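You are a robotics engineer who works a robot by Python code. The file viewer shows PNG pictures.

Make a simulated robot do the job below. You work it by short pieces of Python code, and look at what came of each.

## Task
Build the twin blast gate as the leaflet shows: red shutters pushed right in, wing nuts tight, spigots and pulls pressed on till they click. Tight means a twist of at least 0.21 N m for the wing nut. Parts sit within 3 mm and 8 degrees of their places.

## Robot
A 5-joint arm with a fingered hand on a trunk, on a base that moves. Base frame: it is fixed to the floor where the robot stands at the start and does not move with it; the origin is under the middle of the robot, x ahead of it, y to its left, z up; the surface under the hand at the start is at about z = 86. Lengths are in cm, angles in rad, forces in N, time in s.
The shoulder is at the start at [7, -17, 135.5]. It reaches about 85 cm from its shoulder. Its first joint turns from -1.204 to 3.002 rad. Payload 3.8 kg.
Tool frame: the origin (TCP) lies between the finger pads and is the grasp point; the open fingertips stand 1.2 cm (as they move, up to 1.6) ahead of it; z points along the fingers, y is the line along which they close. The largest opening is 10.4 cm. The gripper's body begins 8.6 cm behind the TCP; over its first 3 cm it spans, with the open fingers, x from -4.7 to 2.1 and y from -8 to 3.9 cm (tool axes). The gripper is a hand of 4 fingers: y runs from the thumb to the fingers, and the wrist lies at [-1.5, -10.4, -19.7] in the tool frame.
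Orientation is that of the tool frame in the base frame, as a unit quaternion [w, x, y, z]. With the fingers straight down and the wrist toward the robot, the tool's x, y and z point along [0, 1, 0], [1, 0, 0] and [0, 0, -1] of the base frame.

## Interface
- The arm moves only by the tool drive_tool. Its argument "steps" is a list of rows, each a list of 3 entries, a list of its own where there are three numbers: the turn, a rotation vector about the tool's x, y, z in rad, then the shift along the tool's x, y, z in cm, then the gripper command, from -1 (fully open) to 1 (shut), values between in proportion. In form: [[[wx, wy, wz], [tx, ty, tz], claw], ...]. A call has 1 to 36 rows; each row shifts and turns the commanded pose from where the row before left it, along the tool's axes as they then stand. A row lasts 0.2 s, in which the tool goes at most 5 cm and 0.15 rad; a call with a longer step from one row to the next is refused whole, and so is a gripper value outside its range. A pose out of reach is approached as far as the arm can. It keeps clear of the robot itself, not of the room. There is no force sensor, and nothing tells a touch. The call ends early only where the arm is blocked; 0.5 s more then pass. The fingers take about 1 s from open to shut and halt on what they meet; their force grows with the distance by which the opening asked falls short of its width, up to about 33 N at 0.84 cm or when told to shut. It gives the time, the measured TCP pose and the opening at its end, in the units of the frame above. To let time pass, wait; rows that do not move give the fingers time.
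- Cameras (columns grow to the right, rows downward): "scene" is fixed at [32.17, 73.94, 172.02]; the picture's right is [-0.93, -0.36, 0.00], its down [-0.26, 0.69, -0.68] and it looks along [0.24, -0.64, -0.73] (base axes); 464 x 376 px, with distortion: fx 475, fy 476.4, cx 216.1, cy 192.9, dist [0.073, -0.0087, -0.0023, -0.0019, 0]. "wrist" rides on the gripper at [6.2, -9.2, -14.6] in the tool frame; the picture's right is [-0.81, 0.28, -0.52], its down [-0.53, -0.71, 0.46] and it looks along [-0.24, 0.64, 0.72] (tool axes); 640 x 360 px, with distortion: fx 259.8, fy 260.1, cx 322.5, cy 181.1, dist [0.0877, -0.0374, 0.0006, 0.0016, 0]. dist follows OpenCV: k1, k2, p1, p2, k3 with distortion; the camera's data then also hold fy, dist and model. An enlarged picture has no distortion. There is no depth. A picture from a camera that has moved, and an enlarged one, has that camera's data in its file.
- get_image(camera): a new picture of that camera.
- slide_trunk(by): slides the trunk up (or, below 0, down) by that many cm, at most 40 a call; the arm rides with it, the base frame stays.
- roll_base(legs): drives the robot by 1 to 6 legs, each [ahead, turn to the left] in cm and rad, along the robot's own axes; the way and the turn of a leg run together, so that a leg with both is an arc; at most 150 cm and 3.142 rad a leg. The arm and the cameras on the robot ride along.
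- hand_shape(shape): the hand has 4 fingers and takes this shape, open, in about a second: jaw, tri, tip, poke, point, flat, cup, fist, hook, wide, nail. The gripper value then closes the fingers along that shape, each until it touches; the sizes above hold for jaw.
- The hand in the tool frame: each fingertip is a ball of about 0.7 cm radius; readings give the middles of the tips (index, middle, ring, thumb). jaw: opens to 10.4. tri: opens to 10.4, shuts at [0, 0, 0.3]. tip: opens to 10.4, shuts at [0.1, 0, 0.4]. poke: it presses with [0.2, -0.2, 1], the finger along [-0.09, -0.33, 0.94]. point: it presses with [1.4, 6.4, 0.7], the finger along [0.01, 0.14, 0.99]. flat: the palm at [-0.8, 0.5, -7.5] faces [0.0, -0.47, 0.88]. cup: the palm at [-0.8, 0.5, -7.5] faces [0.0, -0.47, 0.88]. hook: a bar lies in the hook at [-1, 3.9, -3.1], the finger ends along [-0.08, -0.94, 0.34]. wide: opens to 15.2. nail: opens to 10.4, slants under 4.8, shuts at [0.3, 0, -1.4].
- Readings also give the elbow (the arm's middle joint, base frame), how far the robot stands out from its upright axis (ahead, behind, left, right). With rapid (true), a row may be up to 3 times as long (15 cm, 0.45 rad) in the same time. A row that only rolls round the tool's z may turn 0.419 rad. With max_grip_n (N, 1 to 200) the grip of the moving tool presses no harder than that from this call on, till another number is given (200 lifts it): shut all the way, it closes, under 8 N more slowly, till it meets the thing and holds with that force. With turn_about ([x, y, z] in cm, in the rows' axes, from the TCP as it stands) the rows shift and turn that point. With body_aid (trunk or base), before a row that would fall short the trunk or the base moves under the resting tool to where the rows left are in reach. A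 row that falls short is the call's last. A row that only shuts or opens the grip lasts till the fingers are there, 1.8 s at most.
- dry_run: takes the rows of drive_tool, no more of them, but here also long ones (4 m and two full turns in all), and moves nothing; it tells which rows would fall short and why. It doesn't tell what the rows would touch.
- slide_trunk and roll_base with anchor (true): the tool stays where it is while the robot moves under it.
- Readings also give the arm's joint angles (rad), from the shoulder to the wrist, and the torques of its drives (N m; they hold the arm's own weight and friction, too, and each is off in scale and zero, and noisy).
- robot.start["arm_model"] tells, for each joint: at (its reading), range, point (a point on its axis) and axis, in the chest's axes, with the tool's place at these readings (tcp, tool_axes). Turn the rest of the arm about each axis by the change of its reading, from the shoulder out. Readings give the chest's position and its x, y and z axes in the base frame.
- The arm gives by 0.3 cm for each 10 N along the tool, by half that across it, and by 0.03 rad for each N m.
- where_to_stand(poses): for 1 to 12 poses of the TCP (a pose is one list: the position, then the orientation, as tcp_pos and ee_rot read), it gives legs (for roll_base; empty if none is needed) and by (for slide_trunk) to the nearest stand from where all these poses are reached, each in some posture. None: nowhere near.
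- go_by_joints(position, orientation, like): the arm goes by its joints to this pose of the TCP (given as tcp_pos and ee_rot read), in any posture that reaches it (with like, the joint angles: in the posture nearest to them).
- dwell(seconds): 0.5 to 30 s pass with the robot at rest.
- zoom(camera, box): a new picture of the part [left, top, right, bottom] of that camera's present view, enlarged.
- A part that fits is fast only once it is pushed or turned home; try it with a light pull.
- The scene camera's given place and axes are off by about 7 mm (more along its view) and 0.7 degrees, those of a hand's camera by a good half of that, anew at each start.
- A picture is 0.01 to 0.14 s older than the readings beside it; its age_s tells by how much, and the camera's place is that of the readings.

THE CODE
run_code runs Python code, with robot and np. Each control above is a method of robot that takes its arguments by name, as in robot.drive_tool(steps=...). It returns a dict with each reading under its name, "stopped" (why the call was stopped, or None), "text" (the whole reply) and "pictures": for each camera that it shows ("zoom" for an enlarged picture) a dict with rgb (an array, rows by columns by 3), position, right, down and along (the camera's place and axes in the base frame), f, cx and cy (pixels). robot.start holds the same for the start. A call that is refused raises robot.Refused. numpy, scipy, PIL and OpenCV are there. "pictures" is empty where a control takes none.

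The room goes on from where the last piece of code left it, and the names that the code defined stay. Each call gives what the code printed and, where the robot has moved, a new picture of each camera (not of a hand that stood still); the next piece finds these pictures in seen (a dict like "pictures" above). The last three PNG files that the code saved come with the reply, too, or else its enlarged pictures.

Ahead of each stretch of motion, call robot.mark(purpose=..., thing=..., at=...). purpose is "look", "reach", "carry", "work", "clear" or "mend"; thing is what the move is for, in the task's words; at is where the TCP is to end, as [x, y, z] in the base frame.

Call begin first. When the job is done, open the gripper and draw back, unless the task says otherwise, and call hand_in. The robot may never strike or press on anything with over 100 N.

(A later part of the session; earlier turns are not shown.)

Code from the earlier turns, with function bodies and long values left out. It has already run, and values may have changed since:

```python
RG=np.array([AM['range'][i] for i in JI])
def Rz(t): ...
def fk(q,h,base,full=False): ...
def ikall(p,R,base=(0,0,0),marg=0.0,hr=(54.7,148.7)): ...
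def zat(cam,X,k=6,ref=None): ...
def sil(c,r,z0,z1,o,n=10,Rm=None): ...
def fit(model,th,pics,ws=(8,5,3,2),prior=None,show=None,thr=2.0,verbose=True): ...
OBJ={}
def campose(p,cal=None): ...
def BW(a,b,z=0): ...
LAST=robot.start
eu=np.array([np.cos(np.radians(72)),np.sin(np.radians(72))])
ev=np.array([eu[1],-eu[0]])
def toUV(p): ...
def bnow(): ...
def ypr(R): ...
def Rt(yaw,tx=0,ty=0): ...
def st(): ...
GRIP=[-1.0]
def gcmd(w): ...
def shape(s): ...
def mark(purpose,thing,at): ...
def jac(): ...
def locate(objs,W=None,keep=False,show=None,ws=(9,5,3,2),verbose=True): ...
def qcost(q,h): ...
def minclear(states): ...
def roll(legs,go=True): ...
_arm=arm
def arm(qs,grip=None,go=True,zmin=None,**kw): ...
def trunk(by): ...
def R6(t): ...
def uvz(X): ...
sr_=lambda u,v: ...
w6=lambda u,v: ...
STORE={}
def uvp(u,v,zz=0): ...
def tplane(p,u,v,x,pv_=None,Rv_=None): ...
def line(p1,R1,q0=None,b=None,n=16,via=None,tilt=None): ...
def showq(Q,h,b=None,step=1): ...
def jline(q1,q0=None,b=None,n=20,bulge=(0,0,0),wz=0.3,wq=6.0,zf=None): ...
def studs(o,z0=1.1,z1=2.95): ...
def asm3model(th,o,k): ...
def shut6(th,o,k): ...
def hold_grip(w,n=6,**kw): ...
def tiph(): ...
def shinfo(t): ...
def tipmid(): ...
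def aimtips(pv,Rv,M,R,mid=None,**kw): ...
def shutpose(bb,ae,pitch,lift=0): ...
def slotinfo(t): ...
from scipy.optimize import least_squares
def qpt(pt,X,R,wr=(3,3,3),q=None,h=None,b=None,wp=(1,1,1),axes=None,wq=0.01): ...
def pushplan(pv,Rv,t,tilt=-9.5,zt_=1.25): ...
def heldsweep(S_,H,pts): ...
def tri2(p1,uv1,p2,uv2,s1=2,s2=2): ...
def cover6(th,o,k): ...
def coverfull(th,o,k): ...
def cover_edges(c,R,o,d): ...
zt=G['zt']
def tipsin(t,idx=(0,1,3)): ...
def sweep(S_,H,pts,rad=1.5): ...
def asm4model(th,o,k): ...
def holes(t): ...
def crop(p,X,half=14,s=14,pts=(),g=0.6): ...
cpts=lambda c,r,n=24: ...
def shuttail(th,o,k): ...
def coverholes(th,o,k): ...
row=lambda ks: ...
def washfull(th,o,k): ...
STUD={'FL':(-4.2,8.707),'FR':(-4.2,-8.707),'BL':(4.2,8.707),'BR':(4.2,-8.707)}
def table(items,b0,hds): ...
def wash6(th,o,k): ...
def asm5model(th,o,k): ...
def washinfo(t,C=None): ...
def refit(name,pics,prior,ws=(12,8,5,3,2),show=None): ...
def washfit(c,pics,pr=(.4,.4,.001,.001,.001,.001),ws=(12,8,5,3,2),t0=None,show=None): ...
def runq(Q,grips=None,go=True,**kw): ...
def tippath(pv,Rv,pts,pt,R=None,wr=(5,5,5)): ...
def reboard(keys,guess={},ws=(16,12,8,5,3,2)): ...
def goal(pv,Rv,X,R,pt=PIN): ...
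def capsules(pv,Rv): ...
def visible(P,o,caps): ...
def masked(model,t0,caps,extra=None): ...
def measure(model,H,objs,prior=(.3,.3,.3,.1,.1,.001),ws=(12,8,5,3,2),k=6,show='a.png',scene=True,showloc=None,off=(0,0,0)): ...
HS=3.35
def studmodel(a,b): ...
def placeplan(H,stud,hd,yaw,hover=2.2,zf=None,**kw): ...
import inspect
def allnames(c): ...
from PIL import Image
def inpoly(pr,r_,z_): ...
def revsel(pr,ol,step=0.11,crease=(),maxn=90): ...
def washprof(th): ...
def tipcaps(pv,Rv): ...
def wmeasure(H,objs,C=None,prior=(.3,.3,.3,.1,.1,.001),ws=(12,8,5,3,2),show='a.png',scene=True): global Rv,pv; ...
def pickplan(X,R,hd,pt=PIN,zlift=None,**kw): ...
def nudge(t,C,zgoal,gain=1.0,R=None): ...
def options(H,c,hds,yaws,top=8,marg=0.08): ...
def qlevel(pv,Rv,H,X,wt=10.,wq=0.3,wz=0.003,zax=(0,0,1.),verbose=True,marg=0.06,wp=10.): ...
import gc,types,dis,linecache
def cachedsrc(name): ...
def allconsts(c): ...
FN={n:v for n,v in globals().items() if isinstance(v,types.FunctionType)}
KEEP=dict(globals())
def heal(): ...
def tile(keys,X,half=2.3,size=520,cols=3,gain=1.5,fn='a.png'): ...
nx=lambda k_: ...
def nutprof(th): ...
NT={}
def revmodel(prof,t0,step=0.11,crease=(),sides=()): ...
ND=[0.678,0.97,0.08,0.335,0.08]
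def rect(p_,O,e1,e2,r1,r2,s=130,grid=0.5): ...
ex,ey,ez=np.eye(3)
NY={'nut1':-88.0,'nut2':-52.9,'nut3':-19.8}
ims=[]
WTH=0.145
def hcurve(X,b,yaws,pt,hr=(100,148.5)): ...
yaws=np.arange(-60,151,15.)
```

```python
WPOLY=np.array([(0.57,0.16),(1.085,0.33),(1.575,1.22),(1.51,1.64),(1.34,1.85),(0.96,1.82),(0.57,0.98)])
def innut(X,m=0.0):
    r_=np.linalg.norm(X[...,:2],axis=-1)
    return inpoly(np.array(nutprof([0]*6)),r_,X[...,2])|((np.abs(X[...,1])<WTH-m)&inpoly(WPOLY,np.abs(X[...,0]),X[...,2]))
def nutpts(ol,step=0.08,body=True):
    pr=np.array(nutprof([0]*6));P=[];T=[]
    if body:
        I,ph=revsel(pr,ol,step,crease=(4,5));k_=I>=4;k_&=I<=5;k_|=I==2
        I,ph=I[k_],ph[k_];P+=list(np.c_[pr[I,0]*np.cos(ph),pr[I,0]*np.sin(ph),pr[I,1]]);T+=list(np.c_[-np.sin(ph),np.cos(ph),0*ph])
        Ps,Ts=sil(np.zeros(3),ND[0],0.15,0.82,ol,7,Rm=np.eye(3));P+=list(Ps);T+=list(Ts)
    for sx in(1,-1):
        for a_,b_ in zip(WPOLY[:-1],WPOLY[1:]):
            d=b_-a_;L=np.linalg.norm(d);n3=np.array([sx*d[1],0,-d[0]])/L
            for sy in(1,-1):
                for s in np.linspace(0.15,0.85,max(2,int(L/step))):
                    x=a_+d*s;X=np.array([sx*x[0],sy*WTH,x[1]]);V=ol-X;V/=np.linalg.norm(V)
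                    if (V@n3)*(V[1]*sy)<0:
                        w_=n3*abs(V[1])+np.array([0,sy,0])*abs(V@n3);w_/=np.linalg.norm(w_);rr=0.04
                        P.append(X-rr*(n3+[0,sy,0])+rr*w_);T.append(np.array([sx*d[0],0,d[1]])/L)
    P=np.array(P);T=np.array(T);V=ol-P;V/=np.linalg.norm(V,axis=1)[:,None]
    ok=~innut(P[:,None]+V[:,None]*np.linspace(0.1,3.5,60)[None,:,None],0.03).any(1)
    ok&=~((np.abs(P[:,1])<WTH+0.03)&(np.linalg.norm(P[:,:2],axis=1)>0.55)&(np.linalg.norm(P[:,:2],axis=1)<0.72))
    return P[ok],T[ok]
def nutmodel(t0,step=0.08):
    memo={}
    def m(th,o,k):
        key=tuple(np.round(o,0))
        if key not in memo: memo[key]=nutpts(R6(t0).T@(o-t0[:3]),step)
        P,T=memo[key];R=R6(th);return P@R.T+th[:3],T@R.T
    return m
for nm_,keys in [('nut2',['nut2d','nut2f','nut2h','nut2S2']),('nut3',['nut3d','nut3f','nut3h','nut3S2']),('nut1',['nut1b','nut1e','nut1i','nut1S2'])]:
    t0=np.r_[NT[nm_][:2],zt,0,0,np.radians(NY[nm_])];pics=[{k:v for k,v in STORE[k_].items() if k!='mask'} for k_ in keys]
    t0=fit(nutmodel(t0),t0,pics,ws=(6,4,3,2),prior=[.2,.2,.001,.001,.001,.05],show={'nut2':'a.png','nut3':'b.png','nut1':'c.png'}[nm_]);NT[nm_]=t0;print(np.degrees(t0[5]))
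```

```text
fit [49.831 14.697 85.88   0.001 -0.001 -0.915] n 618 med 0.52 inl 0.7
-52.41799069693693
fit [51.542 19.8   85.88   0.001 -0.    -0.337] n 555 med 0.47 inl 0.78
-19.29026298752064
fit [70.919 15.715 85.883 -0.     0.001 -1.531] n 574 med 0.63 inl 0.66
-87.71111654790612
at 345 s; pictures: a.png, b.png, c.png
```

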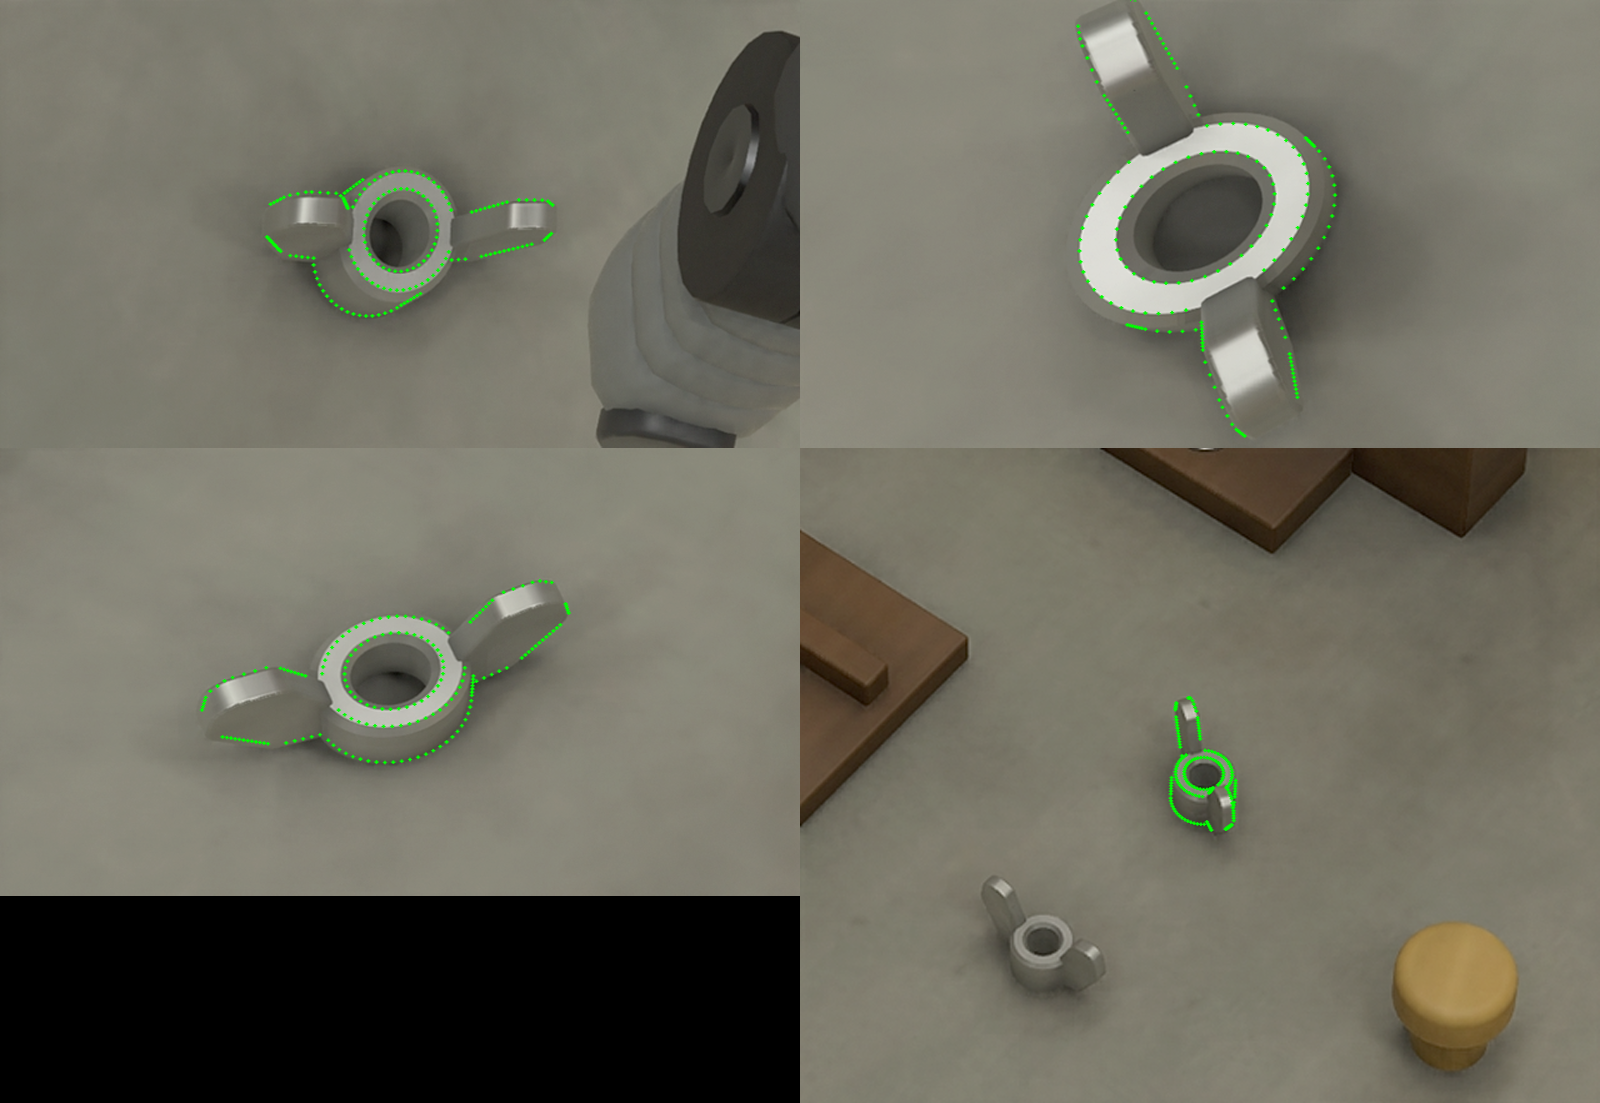

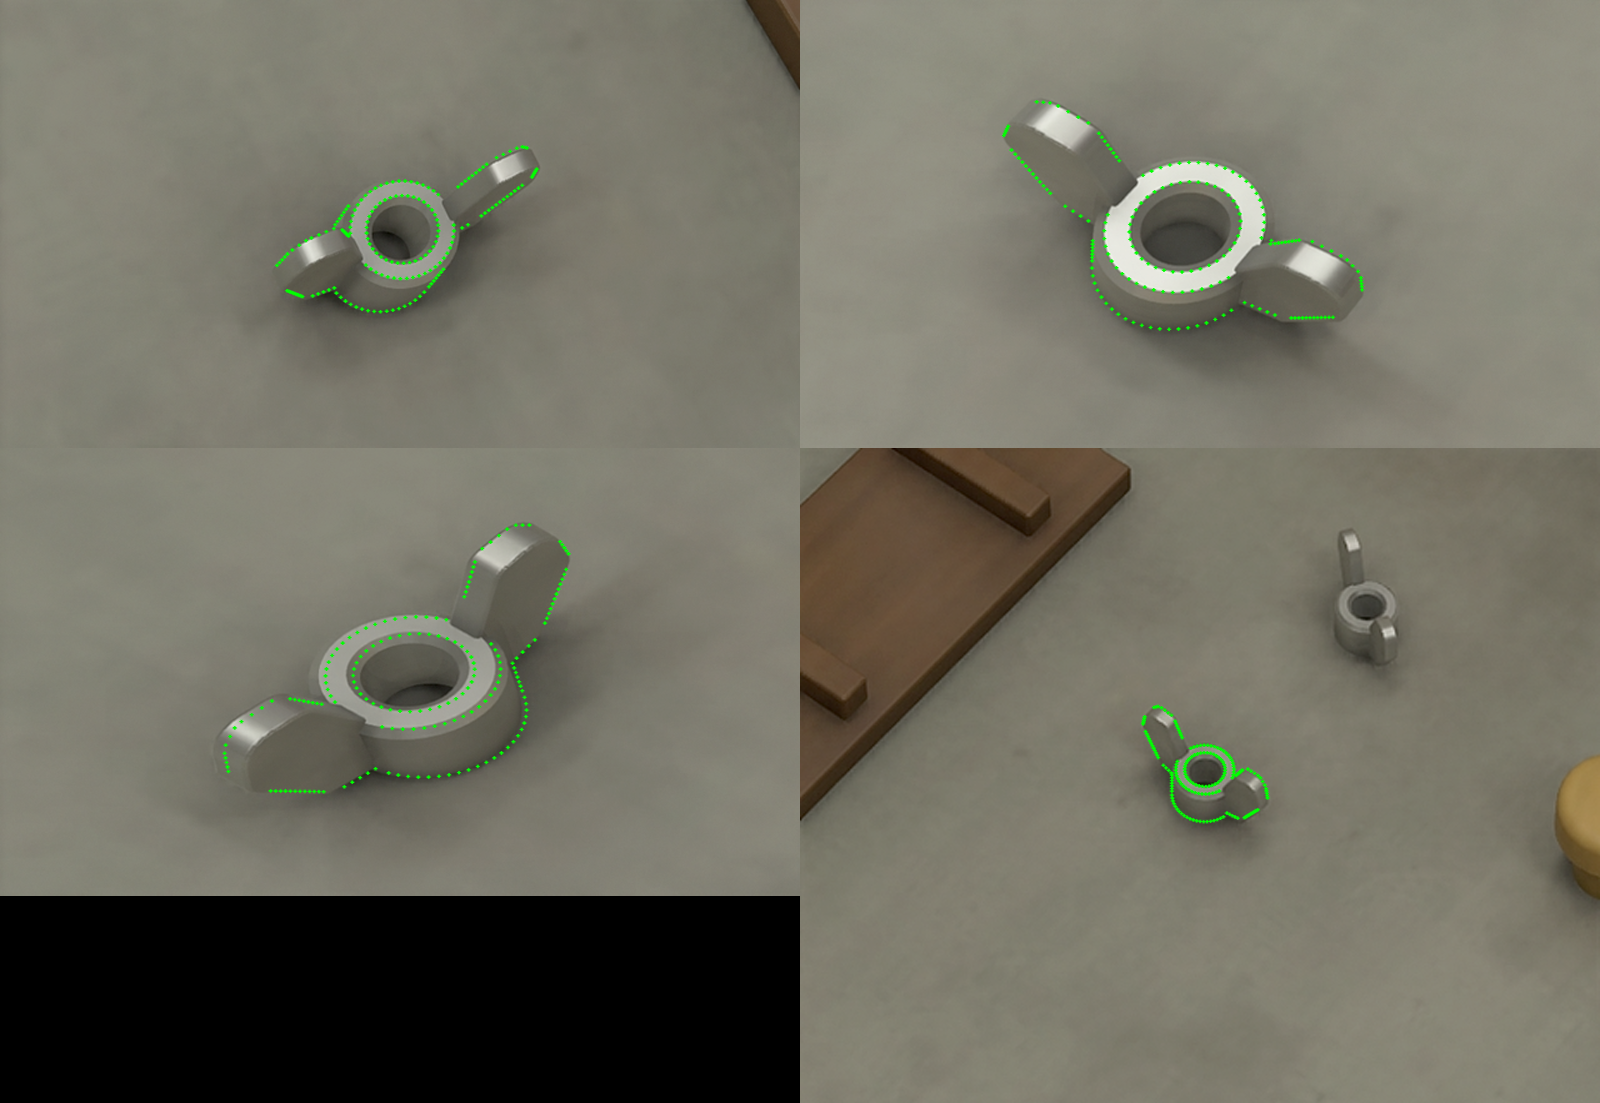

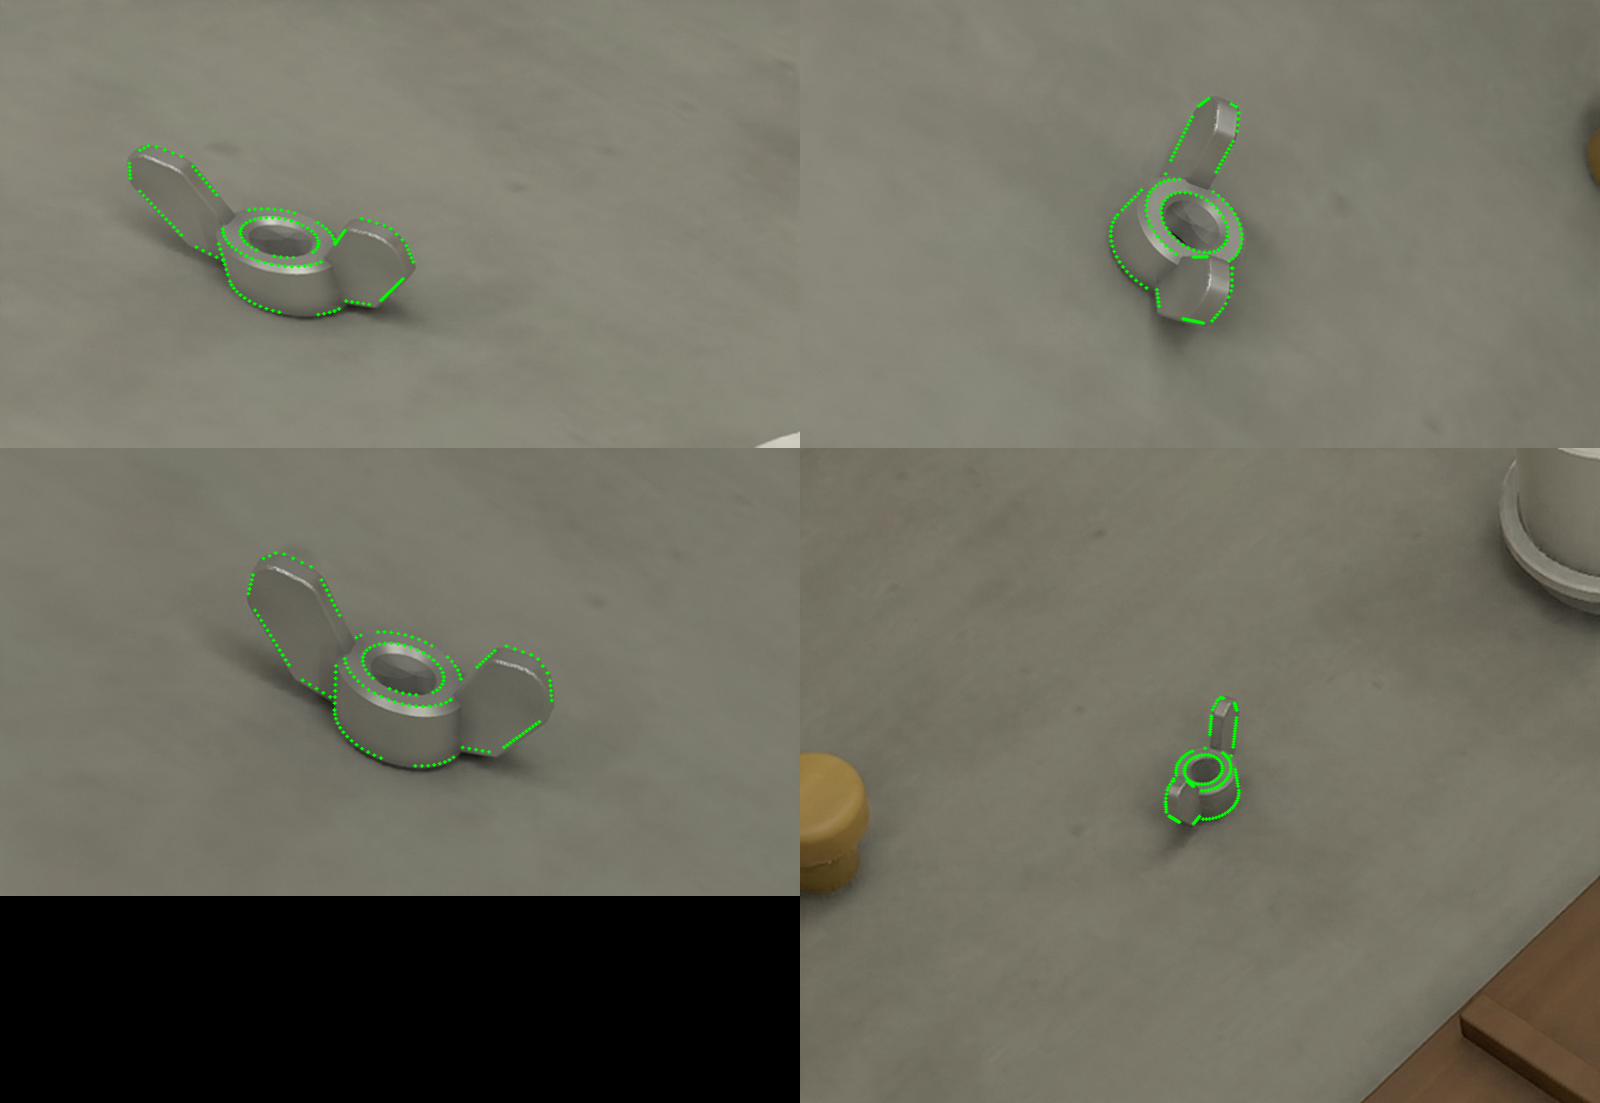

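```python
for nm_ in NT: OBJ[nm_]=((lambda nm:(lambda th,o,k:nutmodel(NT[nm],0.1)(NT[nm],o,k)))(nm_),['zt'])
def twistq(q0,h,b,H,Xs,yaws,dR=np.eye(3),off=np.zeros(3),wt=10.):
    """joint path: held point on Xs, held x axis at the given angles (deg), held z as upright as may be"""
    Q=[];q=np.array(q0);info=[]
    for X,yw in zip(Xs,yaws):
        def state(q):
            p,R=fk(q,h,b);R=dR@R;return p+off+R@H[0],R@H[1]
        def res(x):
            c,M=state(x);return np.r_[10*(c-X),wt*M[:2,2],wt*0.5*((np.arctan2(M[1,0],M[0,0])-np.radians(yw)+np.pi)%(2*np.pi)-np.pi),0.02*(x-q)]
        q=least_squares(res,np.clip(q,RG[:,0]+0.041,RG[:,1]-0.041),bounds=(RG[:,0]+0.04,RG[:,1]-0.04)).x;c,M=state(q);Q.append(q)
        info.append(np.r_[np.linalg.norm(c-X),np.degrees(np.arccos(min(1,M[2,2]))),np.degrees(np.arctan2(M[1,0],M[0,0]))])
    return np.array(Q),np.array(info)
HN=(np.array([0,0.2,1.38]),Rt(0).T@Rz(np.pi/2))   # nut x axis = tool x
for s_ in ['FL','BL','FR','BR']:
    X=BW(*STUD[s_],HS-0.15);az=np.degrees(np.arctan2(*(X[:2]-bnow()[:2])[::-1]))
    for rel_ in (44,48,51,54):
        b=np.r_[bnow()[:2],np.radians(az+rel_)];R_=Rt(90)
        o=sorted(ikall(X-R_@HN[0],R_,b,marg=0.06,hr=(100,148)),key=lambda x:qcost(*x))
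        if not o: print(s_,rel_,'none');continue
        ys=np.arange(110,-1,-10.);Q,inf=twistq(o[0][0],o[0][1]+0.3,b,HN,[X]*len(ys),ys+90)
        print(s_,'hd %.0f h %.1f'%(az+rel_,o[0][1]+0.3),'tilt',inf[:,1].round(1),'dq',np.abs(np.diff(Q,axis=0)).max(1).round(2)[[0,4,7,8,9,10]],'err %.2f'%inf[:,0].max(),minclear([(q,o[0][1],b) for q in Q]))
```

```text
Traceback (most recent call last):
  File "code280", line 21, in <module>
    print(s_,'hd %.0f h %.1f'%(az+rel_,o[0][1]+0.3),'tilt',inf[:,1].round(1),'dq',np.abs(np.diff(Q,axis=0)).max(1).round(2)[[0,4,7,8,9,10]],'err %.2f'%inf[:,0].max(),minclear([(q,o[0][1],b) for q in Q]))
                                                                                                                                                                      ~~~~~~~~^^^^^^^^^^^^^^^^^^^^^^^^^^^^
  File "code72", line 10, in minclear
    c=clear(*s);c.pop('table');k=min(c,key=c.get)
ValueError: operands could not be broadcast together with shapes (13,2) (3,)
at 345 s; pictures: none, as the robot has not moved
```

```python
def globalsused():
    used={}
    def walk(c,n):
        for ins in dis.get_instructions(c):
            if ins.opname=='LOAD_GLOBAL': used.setdefault(ins.argval,set()).add(n)
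        for k in c.co_consts:
            if hasattr(k,'co_code'): walk(k,n)
    for n,v in list(globals().items()):
        if isinstance(v,types.FunctionType) and v.__globals__ is globals(): walk(v.__code__,n)
    for n,v in OBJ.items(): walk(v[0].__code__,'OBJ:'+n)
    return used
def changed():
    u_=globalsused();return {n:sorted(u_[n])[:6] for n in u_ if n in KEEP and n in globals() and globals()[n] is not KEEP[n]}
print(changed())
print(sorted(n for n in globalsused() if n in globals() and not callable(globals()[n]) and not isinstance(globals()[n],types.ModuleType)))
```

```text
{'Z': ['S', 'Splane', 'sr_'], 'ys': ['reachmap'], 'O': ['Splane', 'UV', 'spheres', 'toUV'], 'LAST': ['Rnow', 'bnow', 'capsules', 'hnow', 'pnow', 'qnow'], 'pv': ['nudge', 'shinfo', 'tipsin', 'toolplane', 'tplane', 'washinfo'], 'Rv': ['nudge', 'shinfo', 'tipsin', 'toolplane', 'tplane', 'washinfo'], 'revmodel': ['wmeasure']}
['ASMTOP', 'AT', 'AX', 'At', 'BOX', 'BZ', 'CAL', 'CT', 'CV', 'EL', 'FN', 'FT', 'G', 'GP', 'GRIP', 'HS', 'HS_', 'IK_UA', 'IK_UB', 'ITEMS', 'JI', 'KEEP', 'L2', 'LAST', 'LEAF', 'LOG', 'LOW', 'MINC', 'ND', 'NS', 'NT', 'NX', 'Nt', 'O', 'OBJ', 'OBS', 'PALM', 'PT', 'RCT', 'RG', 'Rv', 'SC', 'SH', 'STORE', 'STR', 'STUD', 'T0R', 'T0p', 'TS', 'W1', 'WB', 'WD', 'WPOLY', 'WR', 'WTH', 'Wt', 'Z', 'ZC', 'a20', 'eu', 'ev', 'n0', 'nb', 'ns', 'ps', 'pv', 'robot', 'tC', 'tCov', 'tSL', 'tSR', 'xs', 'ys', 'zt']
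at 345 s; pictures: none, as the robot has not moved
```

```python
O=KEEP['O'];Z=KEEP['Z'];print(O,toUV(BW(0,0,0)),eu,ev)
CONST={n:globals()[n] for n in 'ASMTOP AT AX At BOX BZ CAL CT CV EL FT G GP HS ITEMS JI L2 LEAF LOW Nt O PALM PT RCT RG SC SH STR STUD WR Wt ZC a20 eu ev n0 nb ns tCov zt PIN'.split()}
def heal():
    for n_,v_ in FN.items():
        if not callable(globals().get(n_)): print('healed',n_);globals()[n_]=v_
    for n_,v_ in CONST.items():
        if globals().get(n_) is not v_: print('healed',n_);globals()[n_]=v_
FN={n:v for n,v in globals().items() if isinstance(v,types.FunctionType)}
def survey():
  for s_ in ['FL','BL','FR','BR']:
    X=BW(*STUD[s_],HS-0.15);az=np.degrees(np.arctan2(*(X[:2]-bnow()[:2])[::-1]))
    for rel_ in (44,48,51,54):
        b=np.r_[bnow()[:2],np.radians(az+rel_)];R_=Rt(90)
        o=sorted(ikall(X-R_@HN[0],R_,b,marg=0.06,hr=(100,148)),key=lambda x:qcost(*x))
        if not o: print(s_,rel_,'none');continue
        ys=np.arange(110,-1,-10.);Q,inf=twistq(o[0][0],o[0][1]+0.3,b,HN,[X]*len(ys),ys+90)
        print(s_,'hd %.0f h %.1f'%(az+rel_,o[0][1]+0.3),'tilt',inf[:,1].round(1),'dq',np.abs(np.diff(Q,axis=0)).max(1).round(2)[[0,4,7,8,9,10]],'err %.2f'%inf[:,0].max(),minclear([(q,o[0][1],b) for q in Q]))
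survey()
```

```text
[ 29.6 -11.5] [11.449 16.949] [0.309 0.951] [ 0.951 -0.309]
FL hd 47 h 137.5 tilt [7.4 5.  2.9 1.2 1.3 2.8 4.7 6.9 7.2 4.7 2.4 0.2] dq [0.1  0.1  0.59 0.19 0.12 0.1 ] err 0.05 (np.float64(18.544732161022544), 'leaflet')
FL hd 51 h 140.1 tilt [6.6 4.3 2.  0.1 0.6 0.7 2.3 3.8 4.7 3.6 1.8 0. ] dq [0.09 0.13 0.25 0.26 0.16 0.13] err 0.03 (np.float64(18.53853258529801), 'leaflet')
FL hd 54 h 141.9 tilt [6.2 3.9 1.6 0.7 2.  1.1 0.2 1.4 2.2 2.  0.9 0.4] dq [0.09 0.15 0.18 0.2  0.17 0.15] err 0.02 (np.float64(18.51778598637762), 'leaflet')
FL hd 57 h 143.5 tilt [5.9 3.6 1.2 1.2 3.3 2.9 1.9 0.9 0.1 0.1 0.2 0.9] dq [0.09 0.19 0.15 0.17 0.16 0.15] err 0.02 (np.float64(18.480634647751774), 'leaflet')
BL hd 44 h 133.9 tilt [ 5.8  3.3  0.8  1.6  4.   6.3  8.7 11.1 13.6 16.3 19.2 22.4] dq [0.1  0.08 0.09 0.09 0.1  0.11] err 0.04 (np.float64(11.007663936804628), 'leaflet')
BL hd 48 h 136.8 tilt [ 6.1  3.5  0.9  1.6  4.   6.4  8.8 11.4 14.  16.8 19.7 22.9] dq [0.09 0.08 0.1  0.1  0.11 0.11] err 0.04 (np.float64(11.148383460461822), 'leaflet')
BL hd 51 h 138.8 tilt [ 6.2  3.5  0.9  1.6  4.   6.5  9.  11.6 14.3 17.2 20.1 23.3] dq [0.09 0.09 0.1  0.11 0.11 0.12] err 0.04 (np.float64(11.300283671312696), 'leaflet')
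BL hd 54 h 140.6 tilt [ 6.2  3.4  0.8  1.7  4.1  6.7  9.3 11.9 14.7 17.5 20.5 23.6] dq [0.09 0.1  0.11 0.12 0.12 0.13] err 0.04 (np.float64(11.511145291952497), 'leaflet')
FR hd 26 h 137.4 tilt [ 5.1  4.   1.8  0.6  2.9  5.2  7.5  9.9 12.3 14.8 17.5 20.4] dq [0.11 0.09 0.09 0.09 0.09 0.1 ] err 0.07 (np.float64(14.840102769273253), 'leaflet')
FR hd 30 h 139.8 tilt [ 5.7  4.3  1.7  0.7  3.1  5.5  7.9 10.4 12.9 15.5 18.2 21.1] dq [0.09 0.09 0.1  0.1  0.1  0.1 ] err 0.07 (np.float64(14.620108024970088), 'leaflet')
FR 51 none
FR 54 none
BR hd 26 h 133.9 tilt [ 4.3  2.8  0.8  1.4  3.7  6.   8.3 10.6 13.  15.6 18.3 21.3] dq [0.12 0.08 0.08 0.09 0.1  0.1 ] err 0.03 (np.float64(7.6496687977371955), 'leaflet')
BR hd 30 h 136.8 tilt [ 4.6  3.   0.9  1.4  3.7  6.   8.4 10.8 13.3 16.  18.8 21.9] dq [0.11 0.08 0.09 0.1  0.1  0.11] err 0.03 (np.float64(7.46997174805113), 'leaflet')
BR hd 33 h 138.7 tilt [ 4.8  3.1  0.9  1.5  3.8  6.1  8.5 11.  13.6 16.4 19.3 22.5] dq [0.1  0.08 0.1  0.1  0.11 0.12] err 0.03 (np.float64(7.331127121828246), 'leaflet')
BR hd 36 h 140.3 tilt [ 4.9  3.3  0.9  1.5  3.9  6.3  8.7 11.3 14.  16.8 19.9 23.1] dq [0.09 0.08 0.1  0.11 0.12 0.13] err 0.03 (np.float64(7.192157378550489), 'leaflet')
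at 345 s; pictures: none, as the robot has not moved
```

```python
def dbg(s_,hd,dh=0.3):
    X=BW(*STUD[s_],HS-0.15);b=np.r_[bnow()[:2],np.radians(hd)];R_=Rt(90)
    h0=sorted(ikall(X-R_@HN[0],R_,b,marg=0.06,hr=(100,148)),key=lambda x:qcost(*x))[0][1]+dh
    for yw in range(110,-1,-10):
        R_=Rt(yw);o=ikall(X-R_@HN[0],R_,b,marg=0.04,hr=(100,148.5));s=''
        for q,h in o:
            Q,inf=twistq(q,h0,b,HN,[X],[yw+90]);s+=' | %s h%.1f -> %s %s'%(q.round(2),h,Q[0].round(2),inf[0].round(1))
        print(yw,s)
dbg('BL',48)
```

```text
110  | [-1.    1.92  1.54  0.63  1.  ] h134.6 -> [-1.02  1.9   1.65  0.37  1.02] [   0.     6.1 -166.3]
100  | [-0.98  1.85  1.6   0.49  1.1 ] h135.6 -> [-0.98  1.83  1.67  0.32  1.11] [   0.     3.5 -174.9]
90  | [-0.96  1.79  1.65  0.34  1.19] h136.5 -> [-0.96  1.79  1.67  0.3   1.2 ] [  0.    0.9 178.5]
80  | [-0.94  1.74  1.71  0.19  1.29] h137.3 -> [-0.95  1.76  1.68  0.28  1.28] [  0.    1.6 173. ]
70  | [-0.93  1.7   1.77  0.03  1.39] h137.9 -> [-0.94  1.74  1.68  0.26  1.36] [  0.   4. 168.]
60  | [-0.92  1.67  1.84 -0.14  1.5 ] h138.2 -> [-0.94  1.73  1.67  0.25  1.45] [  0.    6.4 163.2]
50  | [-0.92  1.67  1.9  -0.31  1.64] h138.1 -> [-0.92  1.68  2.03 -0.61  1.73] [  0.    5.2 130.7]
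40  | [-0.94  1.7   1.97 -0.48  1.81] h137.7 -> [-0.93  1.7   2.04 -0.64  1.85] [  0.    3.  125.5]
30  | [-0.99  1.79  2.03 -0.65  2.04] h137.2 -> [-0.98  1.76  2.05 -0.69  2.03] [  0.    1.2 119.2]
20  | [-1.1   1.95  2.05 -0.79  2.37] h137.5 -> [-1.06  1.89  2.07 -0.8   2.29] [  0.    1.2 110.7]
10 
0
at 345 s; pictures: none, as the robot has not moved
```

```python
def hbranch(r_,rel_,z=94.05,pt=np.array([0,0.2,1.38]),ys=np.arange(130,-41,-5.)):
    X=np.array([r_,0,z]);b=np.array([0,0,np.radians(rel_)]);out=[];q=None
    for yw in ys:
        R_=Rt(yw);o=ikall(X-R_@pt,R_,b,marg=0.05,hr=(100,148.3))
        if not o: out.append((yw,np.nan,None));continue
        q,h=min(o,key=(lambda x:np.linalg.norm(x[0]-q)) if q is not None else (lambda x:qcost(*x)));out.append((yw,h,q))
    return out
def beststroke(out,tol=0.5):
    best=(0,)
    for i in range(len(out)):
        for j in range(i+1,len(out)):
            if out[j][2] is None or out[j-1][2] is None or np.abs(out[j][2]-out[j-1][2]).max()>0.17: break
            hs_=[o[1] for o in out[i:j+1]]
            if max(hs_)-min(hs_)>tol: break
            if out[i][0]-out[j][0]>best[0]: best=(out[i][0]-out[j][0],out[i][0],(max(hs_)+min(hs_))/2)
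    return best
print('rel   '+''.join('%14d'%x for x in range(36,62,4)))
for r_ in (44,46,48,50,52,54,57,60,64):
    print('r %d  '%r_+''.join('%14s'%('%d@%d h%.0f'%bs if len(bs)>1 else '-') for bs in [beststroke(hbranch(r_,x)) for x in range(36,62,4)]))
```

```text
rel               36            40            44            48            52            56            60
r 44     30@100 h132   35@105 h135   40@105 h138    35@95 h140    15@80 h143     5@95 h145   10@-10 h138
r 46      30@95 h132   35@100 h135   35@100 h138    40@95 h140    35@75 h143     15@0 h139   10@-15 h141
r 48      30@90 h131    30@95 h134    35@95 h137    35@90 h140    35@80 h143     15@0 h141   10@-15 h143
r 50      35@85 h131    30@90 h134    30@90 h137    30@85 h140    30@75 h143   15@-25 h142   10@-10 h145
r 52      40@75 h130    35@85 h133    30@85 h137    30@80 h139    30@75 h142    25@60 h145    10@-5 h147
r 54      20@70 h130    45@75 h133    30@80 h136    30@80 h139    30@75 h142    25@65 h145     5@85 h145
r 57       5@75 h128    20@65 h132    45@70 h135    25@70 h138    25@70 h141    25@65 h144    20@55 h147
r 60       5@55 h128     5@70 h130    20@60 h134    40@65 h137    30@65 h140    20@60 h143    20@55 h145
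r 64               -             -     5@65 h132    10@55 h135    25@55 h138    35@55 h141    25@55 h143
at 345 s; pictures: none, as the robot has not moved
```

```python
TRI=np.array([0,0.2,0.35])
def nutR(nm_):
    y_=(np.degrees(NT[nm_][5])+90+45)%180-45;return Rt(y_)
Rn=nutR('nut3');print(ypr(Rn))
for hd_ in (60,64,68): Q,h,legs,p=pickplan(NT['nut3'][:3]+[0,0,1.05],Rn,hd_,pt=TRI,zlift=3)
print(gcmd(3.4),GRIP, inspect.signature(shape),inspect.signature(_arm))
```

```text
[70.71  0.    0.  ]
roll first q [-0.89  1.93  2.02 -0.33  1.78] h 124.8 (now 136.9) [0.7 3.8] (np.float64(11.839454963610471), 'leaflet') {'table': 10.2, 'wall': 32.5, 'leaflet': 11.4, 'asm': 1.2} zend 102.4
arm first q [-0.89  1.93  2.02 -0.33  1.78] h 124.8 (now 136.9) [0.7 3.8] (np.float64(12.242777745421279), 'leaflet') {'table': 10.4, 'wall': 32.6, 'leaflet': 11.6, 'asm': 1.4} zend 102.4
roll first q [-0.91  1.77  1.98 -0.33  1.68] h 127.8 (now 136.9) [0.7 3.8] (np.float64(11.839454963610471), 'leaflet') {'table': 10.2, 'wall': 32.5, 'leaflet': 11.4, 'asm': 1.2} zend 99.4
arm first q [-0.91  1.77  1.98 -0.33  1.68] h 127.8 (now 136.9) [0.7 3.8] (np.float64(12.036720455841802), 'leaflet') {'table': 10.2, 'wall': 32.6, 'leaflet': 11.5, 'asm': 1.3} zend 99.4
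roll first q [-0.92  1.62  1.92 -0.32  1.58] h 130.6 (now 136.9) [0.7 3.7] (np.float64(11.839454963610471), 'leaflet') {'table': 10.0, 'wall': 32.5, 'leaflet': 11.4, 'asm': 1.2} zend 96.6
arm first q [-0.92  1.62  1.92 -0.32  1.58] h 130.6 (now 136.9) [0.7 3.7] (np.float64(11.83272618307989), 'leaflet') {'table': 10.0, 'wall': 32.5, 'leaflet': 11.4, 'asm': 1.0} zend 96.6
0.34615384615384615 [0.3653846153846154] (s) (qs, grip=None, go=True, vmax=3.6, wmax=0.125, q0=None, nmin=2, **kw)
at 345 s; pictures: none, as the robot has not moved
```

```python
trunk(3)
mark('reach','wing nut',NT['nut3'][:3]+[0,0,1.05]-Rn@TRI)
Q,h,legs,p=pickplan(NT['nut3'][:3]+[0,0,1.05],Rn,69,pt=TRI)
roll(legs);shape('tri');arm(Q,grip=gcmd(3.0));st()
reboard([])
pv,Rv=locate(['nut3','nut2','board','spigF','pull2'],show='b.png');print(pv+Rv@TRI-NT['nut3'][:3],ypr(Rv));print(np.array(LAST['fingertips']))
```

```text
roll first q [-0.93  1.58  1.9  -0.31  1.56] h 131.3 (now 139.8) [0.7 3.7] (np.float64(11.843620896386591), 'leaflet') {'table': 9.7, 'wall': 32.7, 'leaflet': 11.4, 'asm': 1.0} zend 95.7
arm first q [-0.93  1.58  1.9  -0.31  1.56] h 131.3 (now 139.8) [0.7 3.7] (np.float64(11.74391631460563), 'leaflet') {'table': 9.7, 'wall': 32.6, 'leaflet': 11.4, 'asm': 0.7} zend 95.7
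t 352.3 tcp [51.57 19.65 95.72] ypr [70.774 -0.113  0.019] w 2.76 q [-0.923  1.58   1.902 -0.314  1.555] h 139.8 base [-1.31   1.14  69.017] moderr [ 0.069  0.015 -0.031] [0.    0.002 0.   ] tq [4.34 8.81 0.72 0.07 0.3 ]
fit [61.667 23.143 85.881  1.266 11.48   2.481  0.742] n 294 med 0.09 inl 0.98
board moved [ 0.03 -0.16] 0.64
vis [51.5   19.653 95.788] [70.839 -0.135 -0.029] adj [-0.183 -0.205  1.854 -0.081  0.052 -0.135] n [('nut3', 138), ('nut2', 133), ('board', 36), ('spigF', 108), ('pull2', 56)] med 0.32 inl 0.87
[0.024 0.043 9.558] [70.839 -0.135 -0.029]
[[ 0.86  2.19  0.39]
 [-0.88  2.22  0.35]
 [-2.46 -0.71 -5.61]
 [-0.04 -2.29  0.38]]
at 352 s; pictures: scene, wrist, c.png, b.png
```

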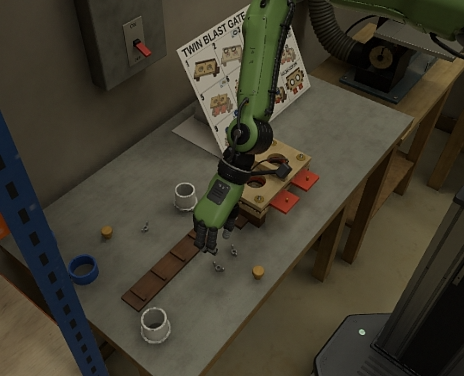

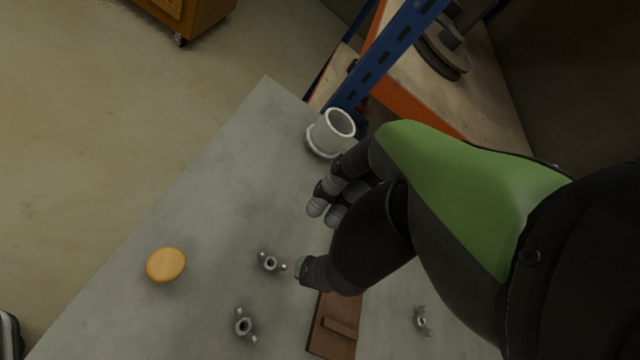

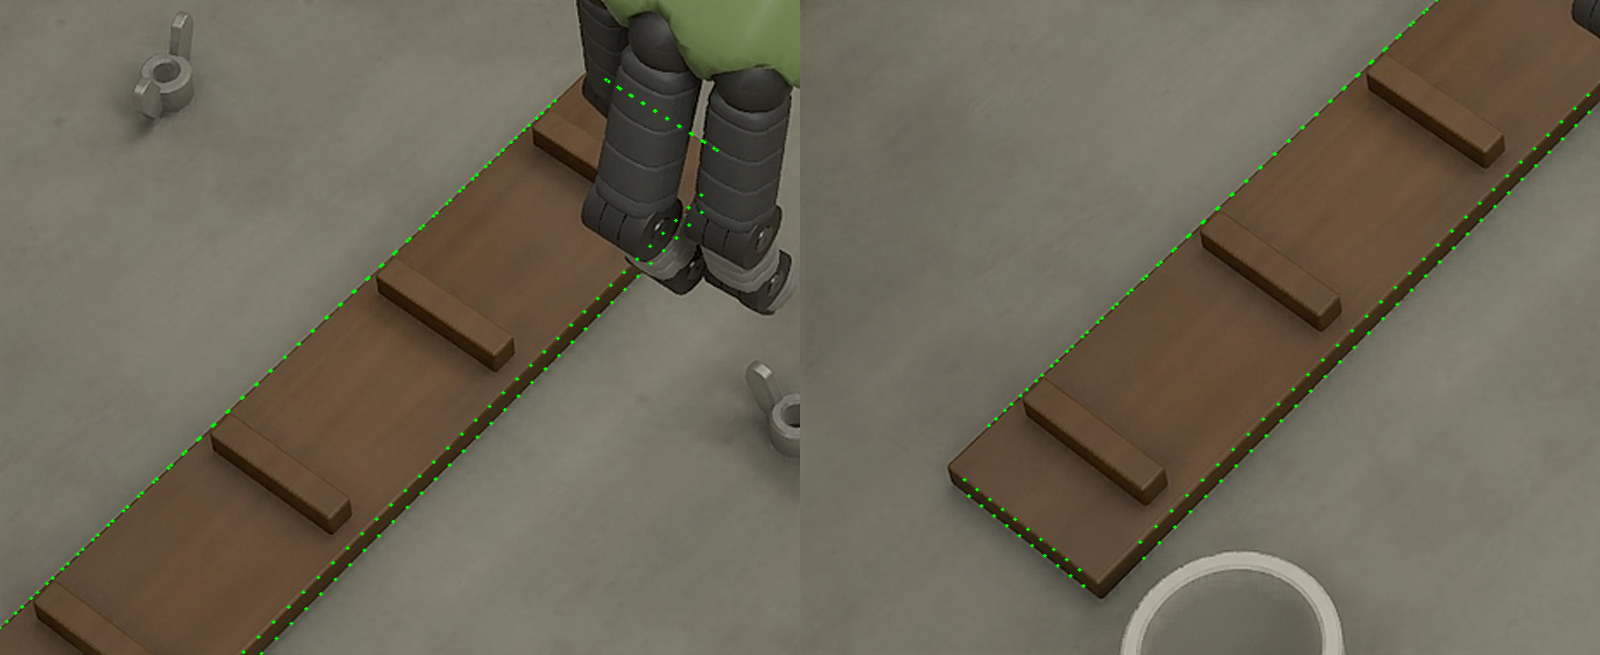

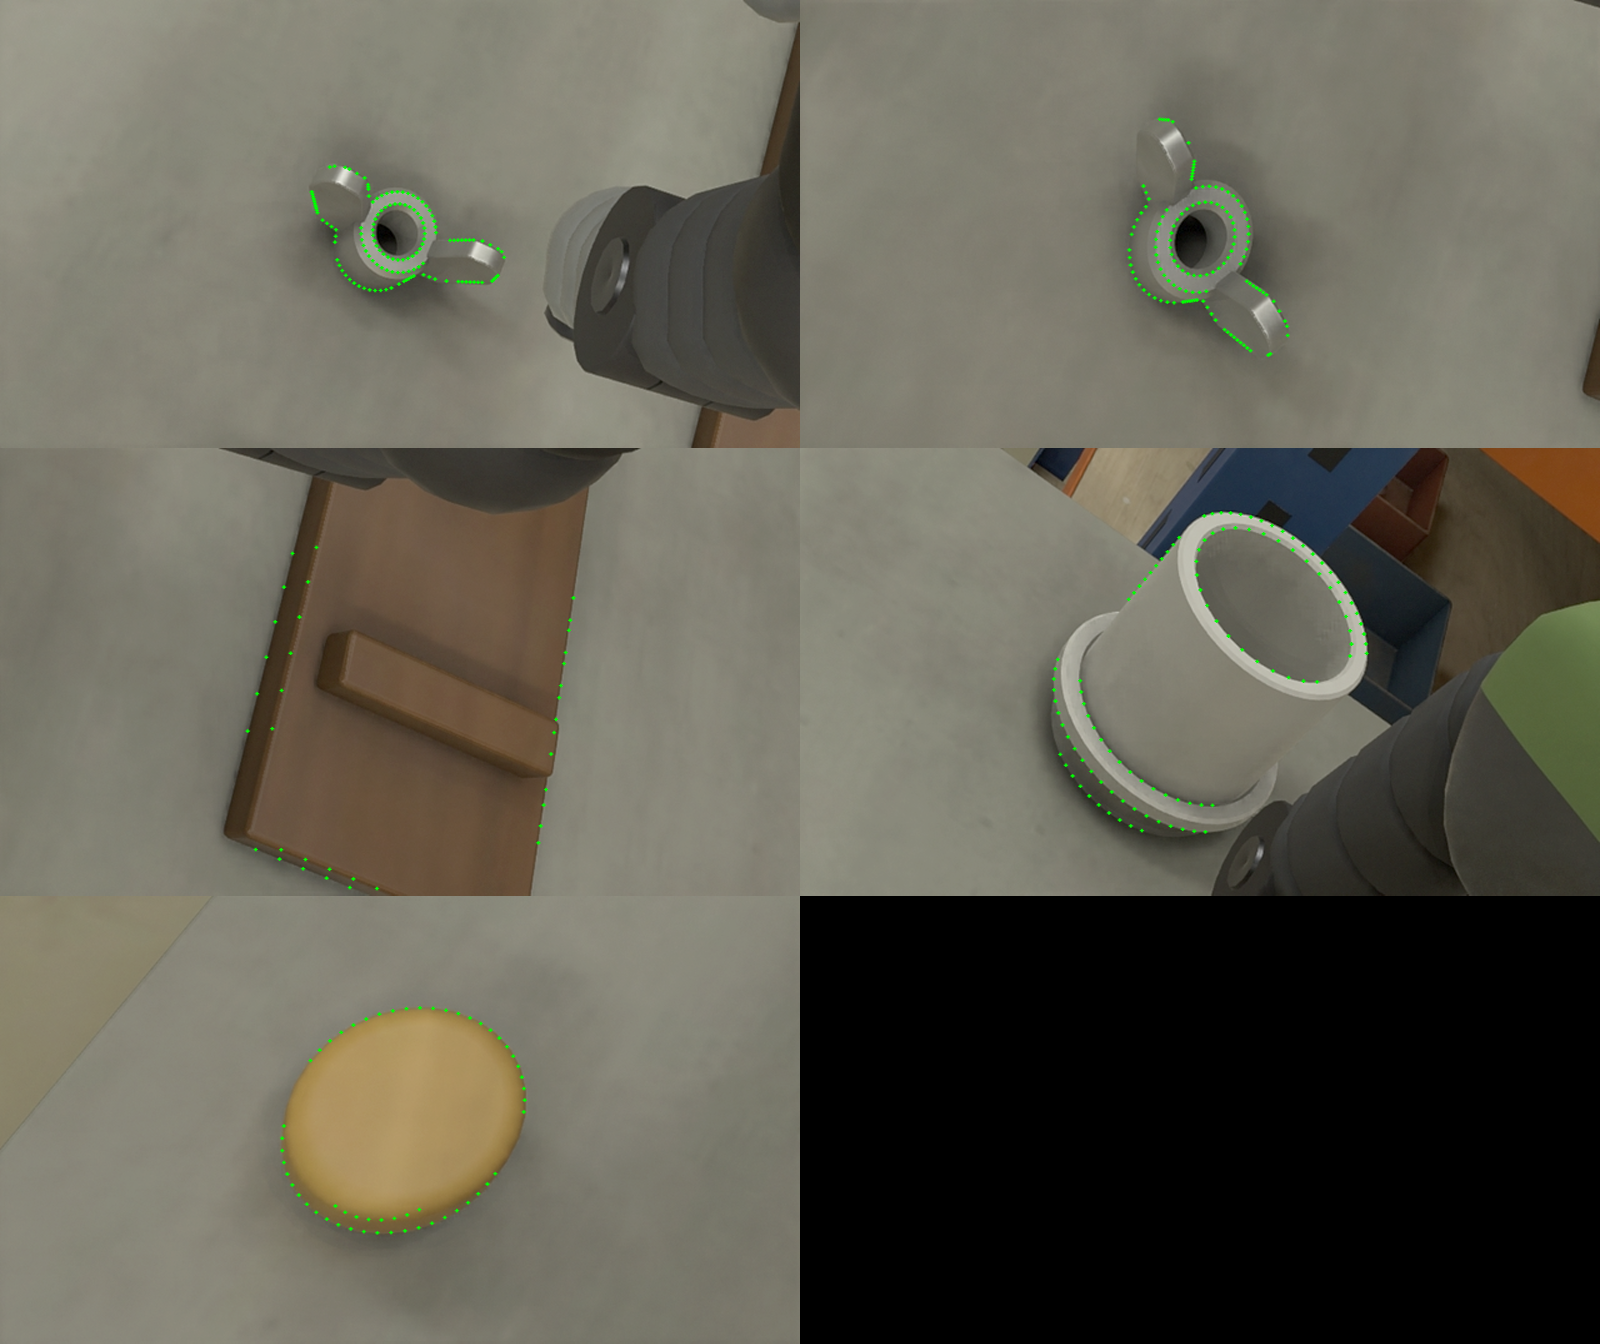

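```python
trunk(-(9.558-1.35));st()
LMN=['nut3','nut2','board','spigF','pull2']
pv,Rv=locate(LMN,show='b.png');print(pv+Rv@TRI-NT['nut3'][:3],ypr(Rv));T_=tipsin(NT['nut3'])
Image.fromarray(np.clip(zat('scene',NT['nut3'][:3]+[0,0,1],6)['rgb']*1.6,0,255).astype('uint8')).resize((1160,940),Image.BICUBIC).save('a.png')
```

```text
t 353.8 tcp [51.62 19.65 87.53] ypr [70.661 -0.019 -0.113] w 2.76 q [-0.925  1.583  1.904 -0.318  1.557] h 131.58 base [-1.26   1.19  69.017] moderr [ 0.088 -0.01   0.002] [ 0.001  0.001 -0.001] tq [4.8  8.   0.57 0.12 0.2 ]
vis [51.477 19.615 87.568] [70.731  0.028 -0.135] adj [ 0.041 -0.823  1.868 -0.089  0.112 -0.133] n [('nut3', 105), ('nut2', 111), ('board', 35), ('spigF', 121), ('pull2', 52)] med 0.40 inl 0.84
[0.002 0.003 1.338] [70.731  0.028 -0.135]
tips in part frame [[-0.86, 1.99, 1.29], [0.88, 2.03, 1.34], [0.04, -2.48, 1.31]]
at 354 s; pictures: scene, wrist, b.png, a.png
```

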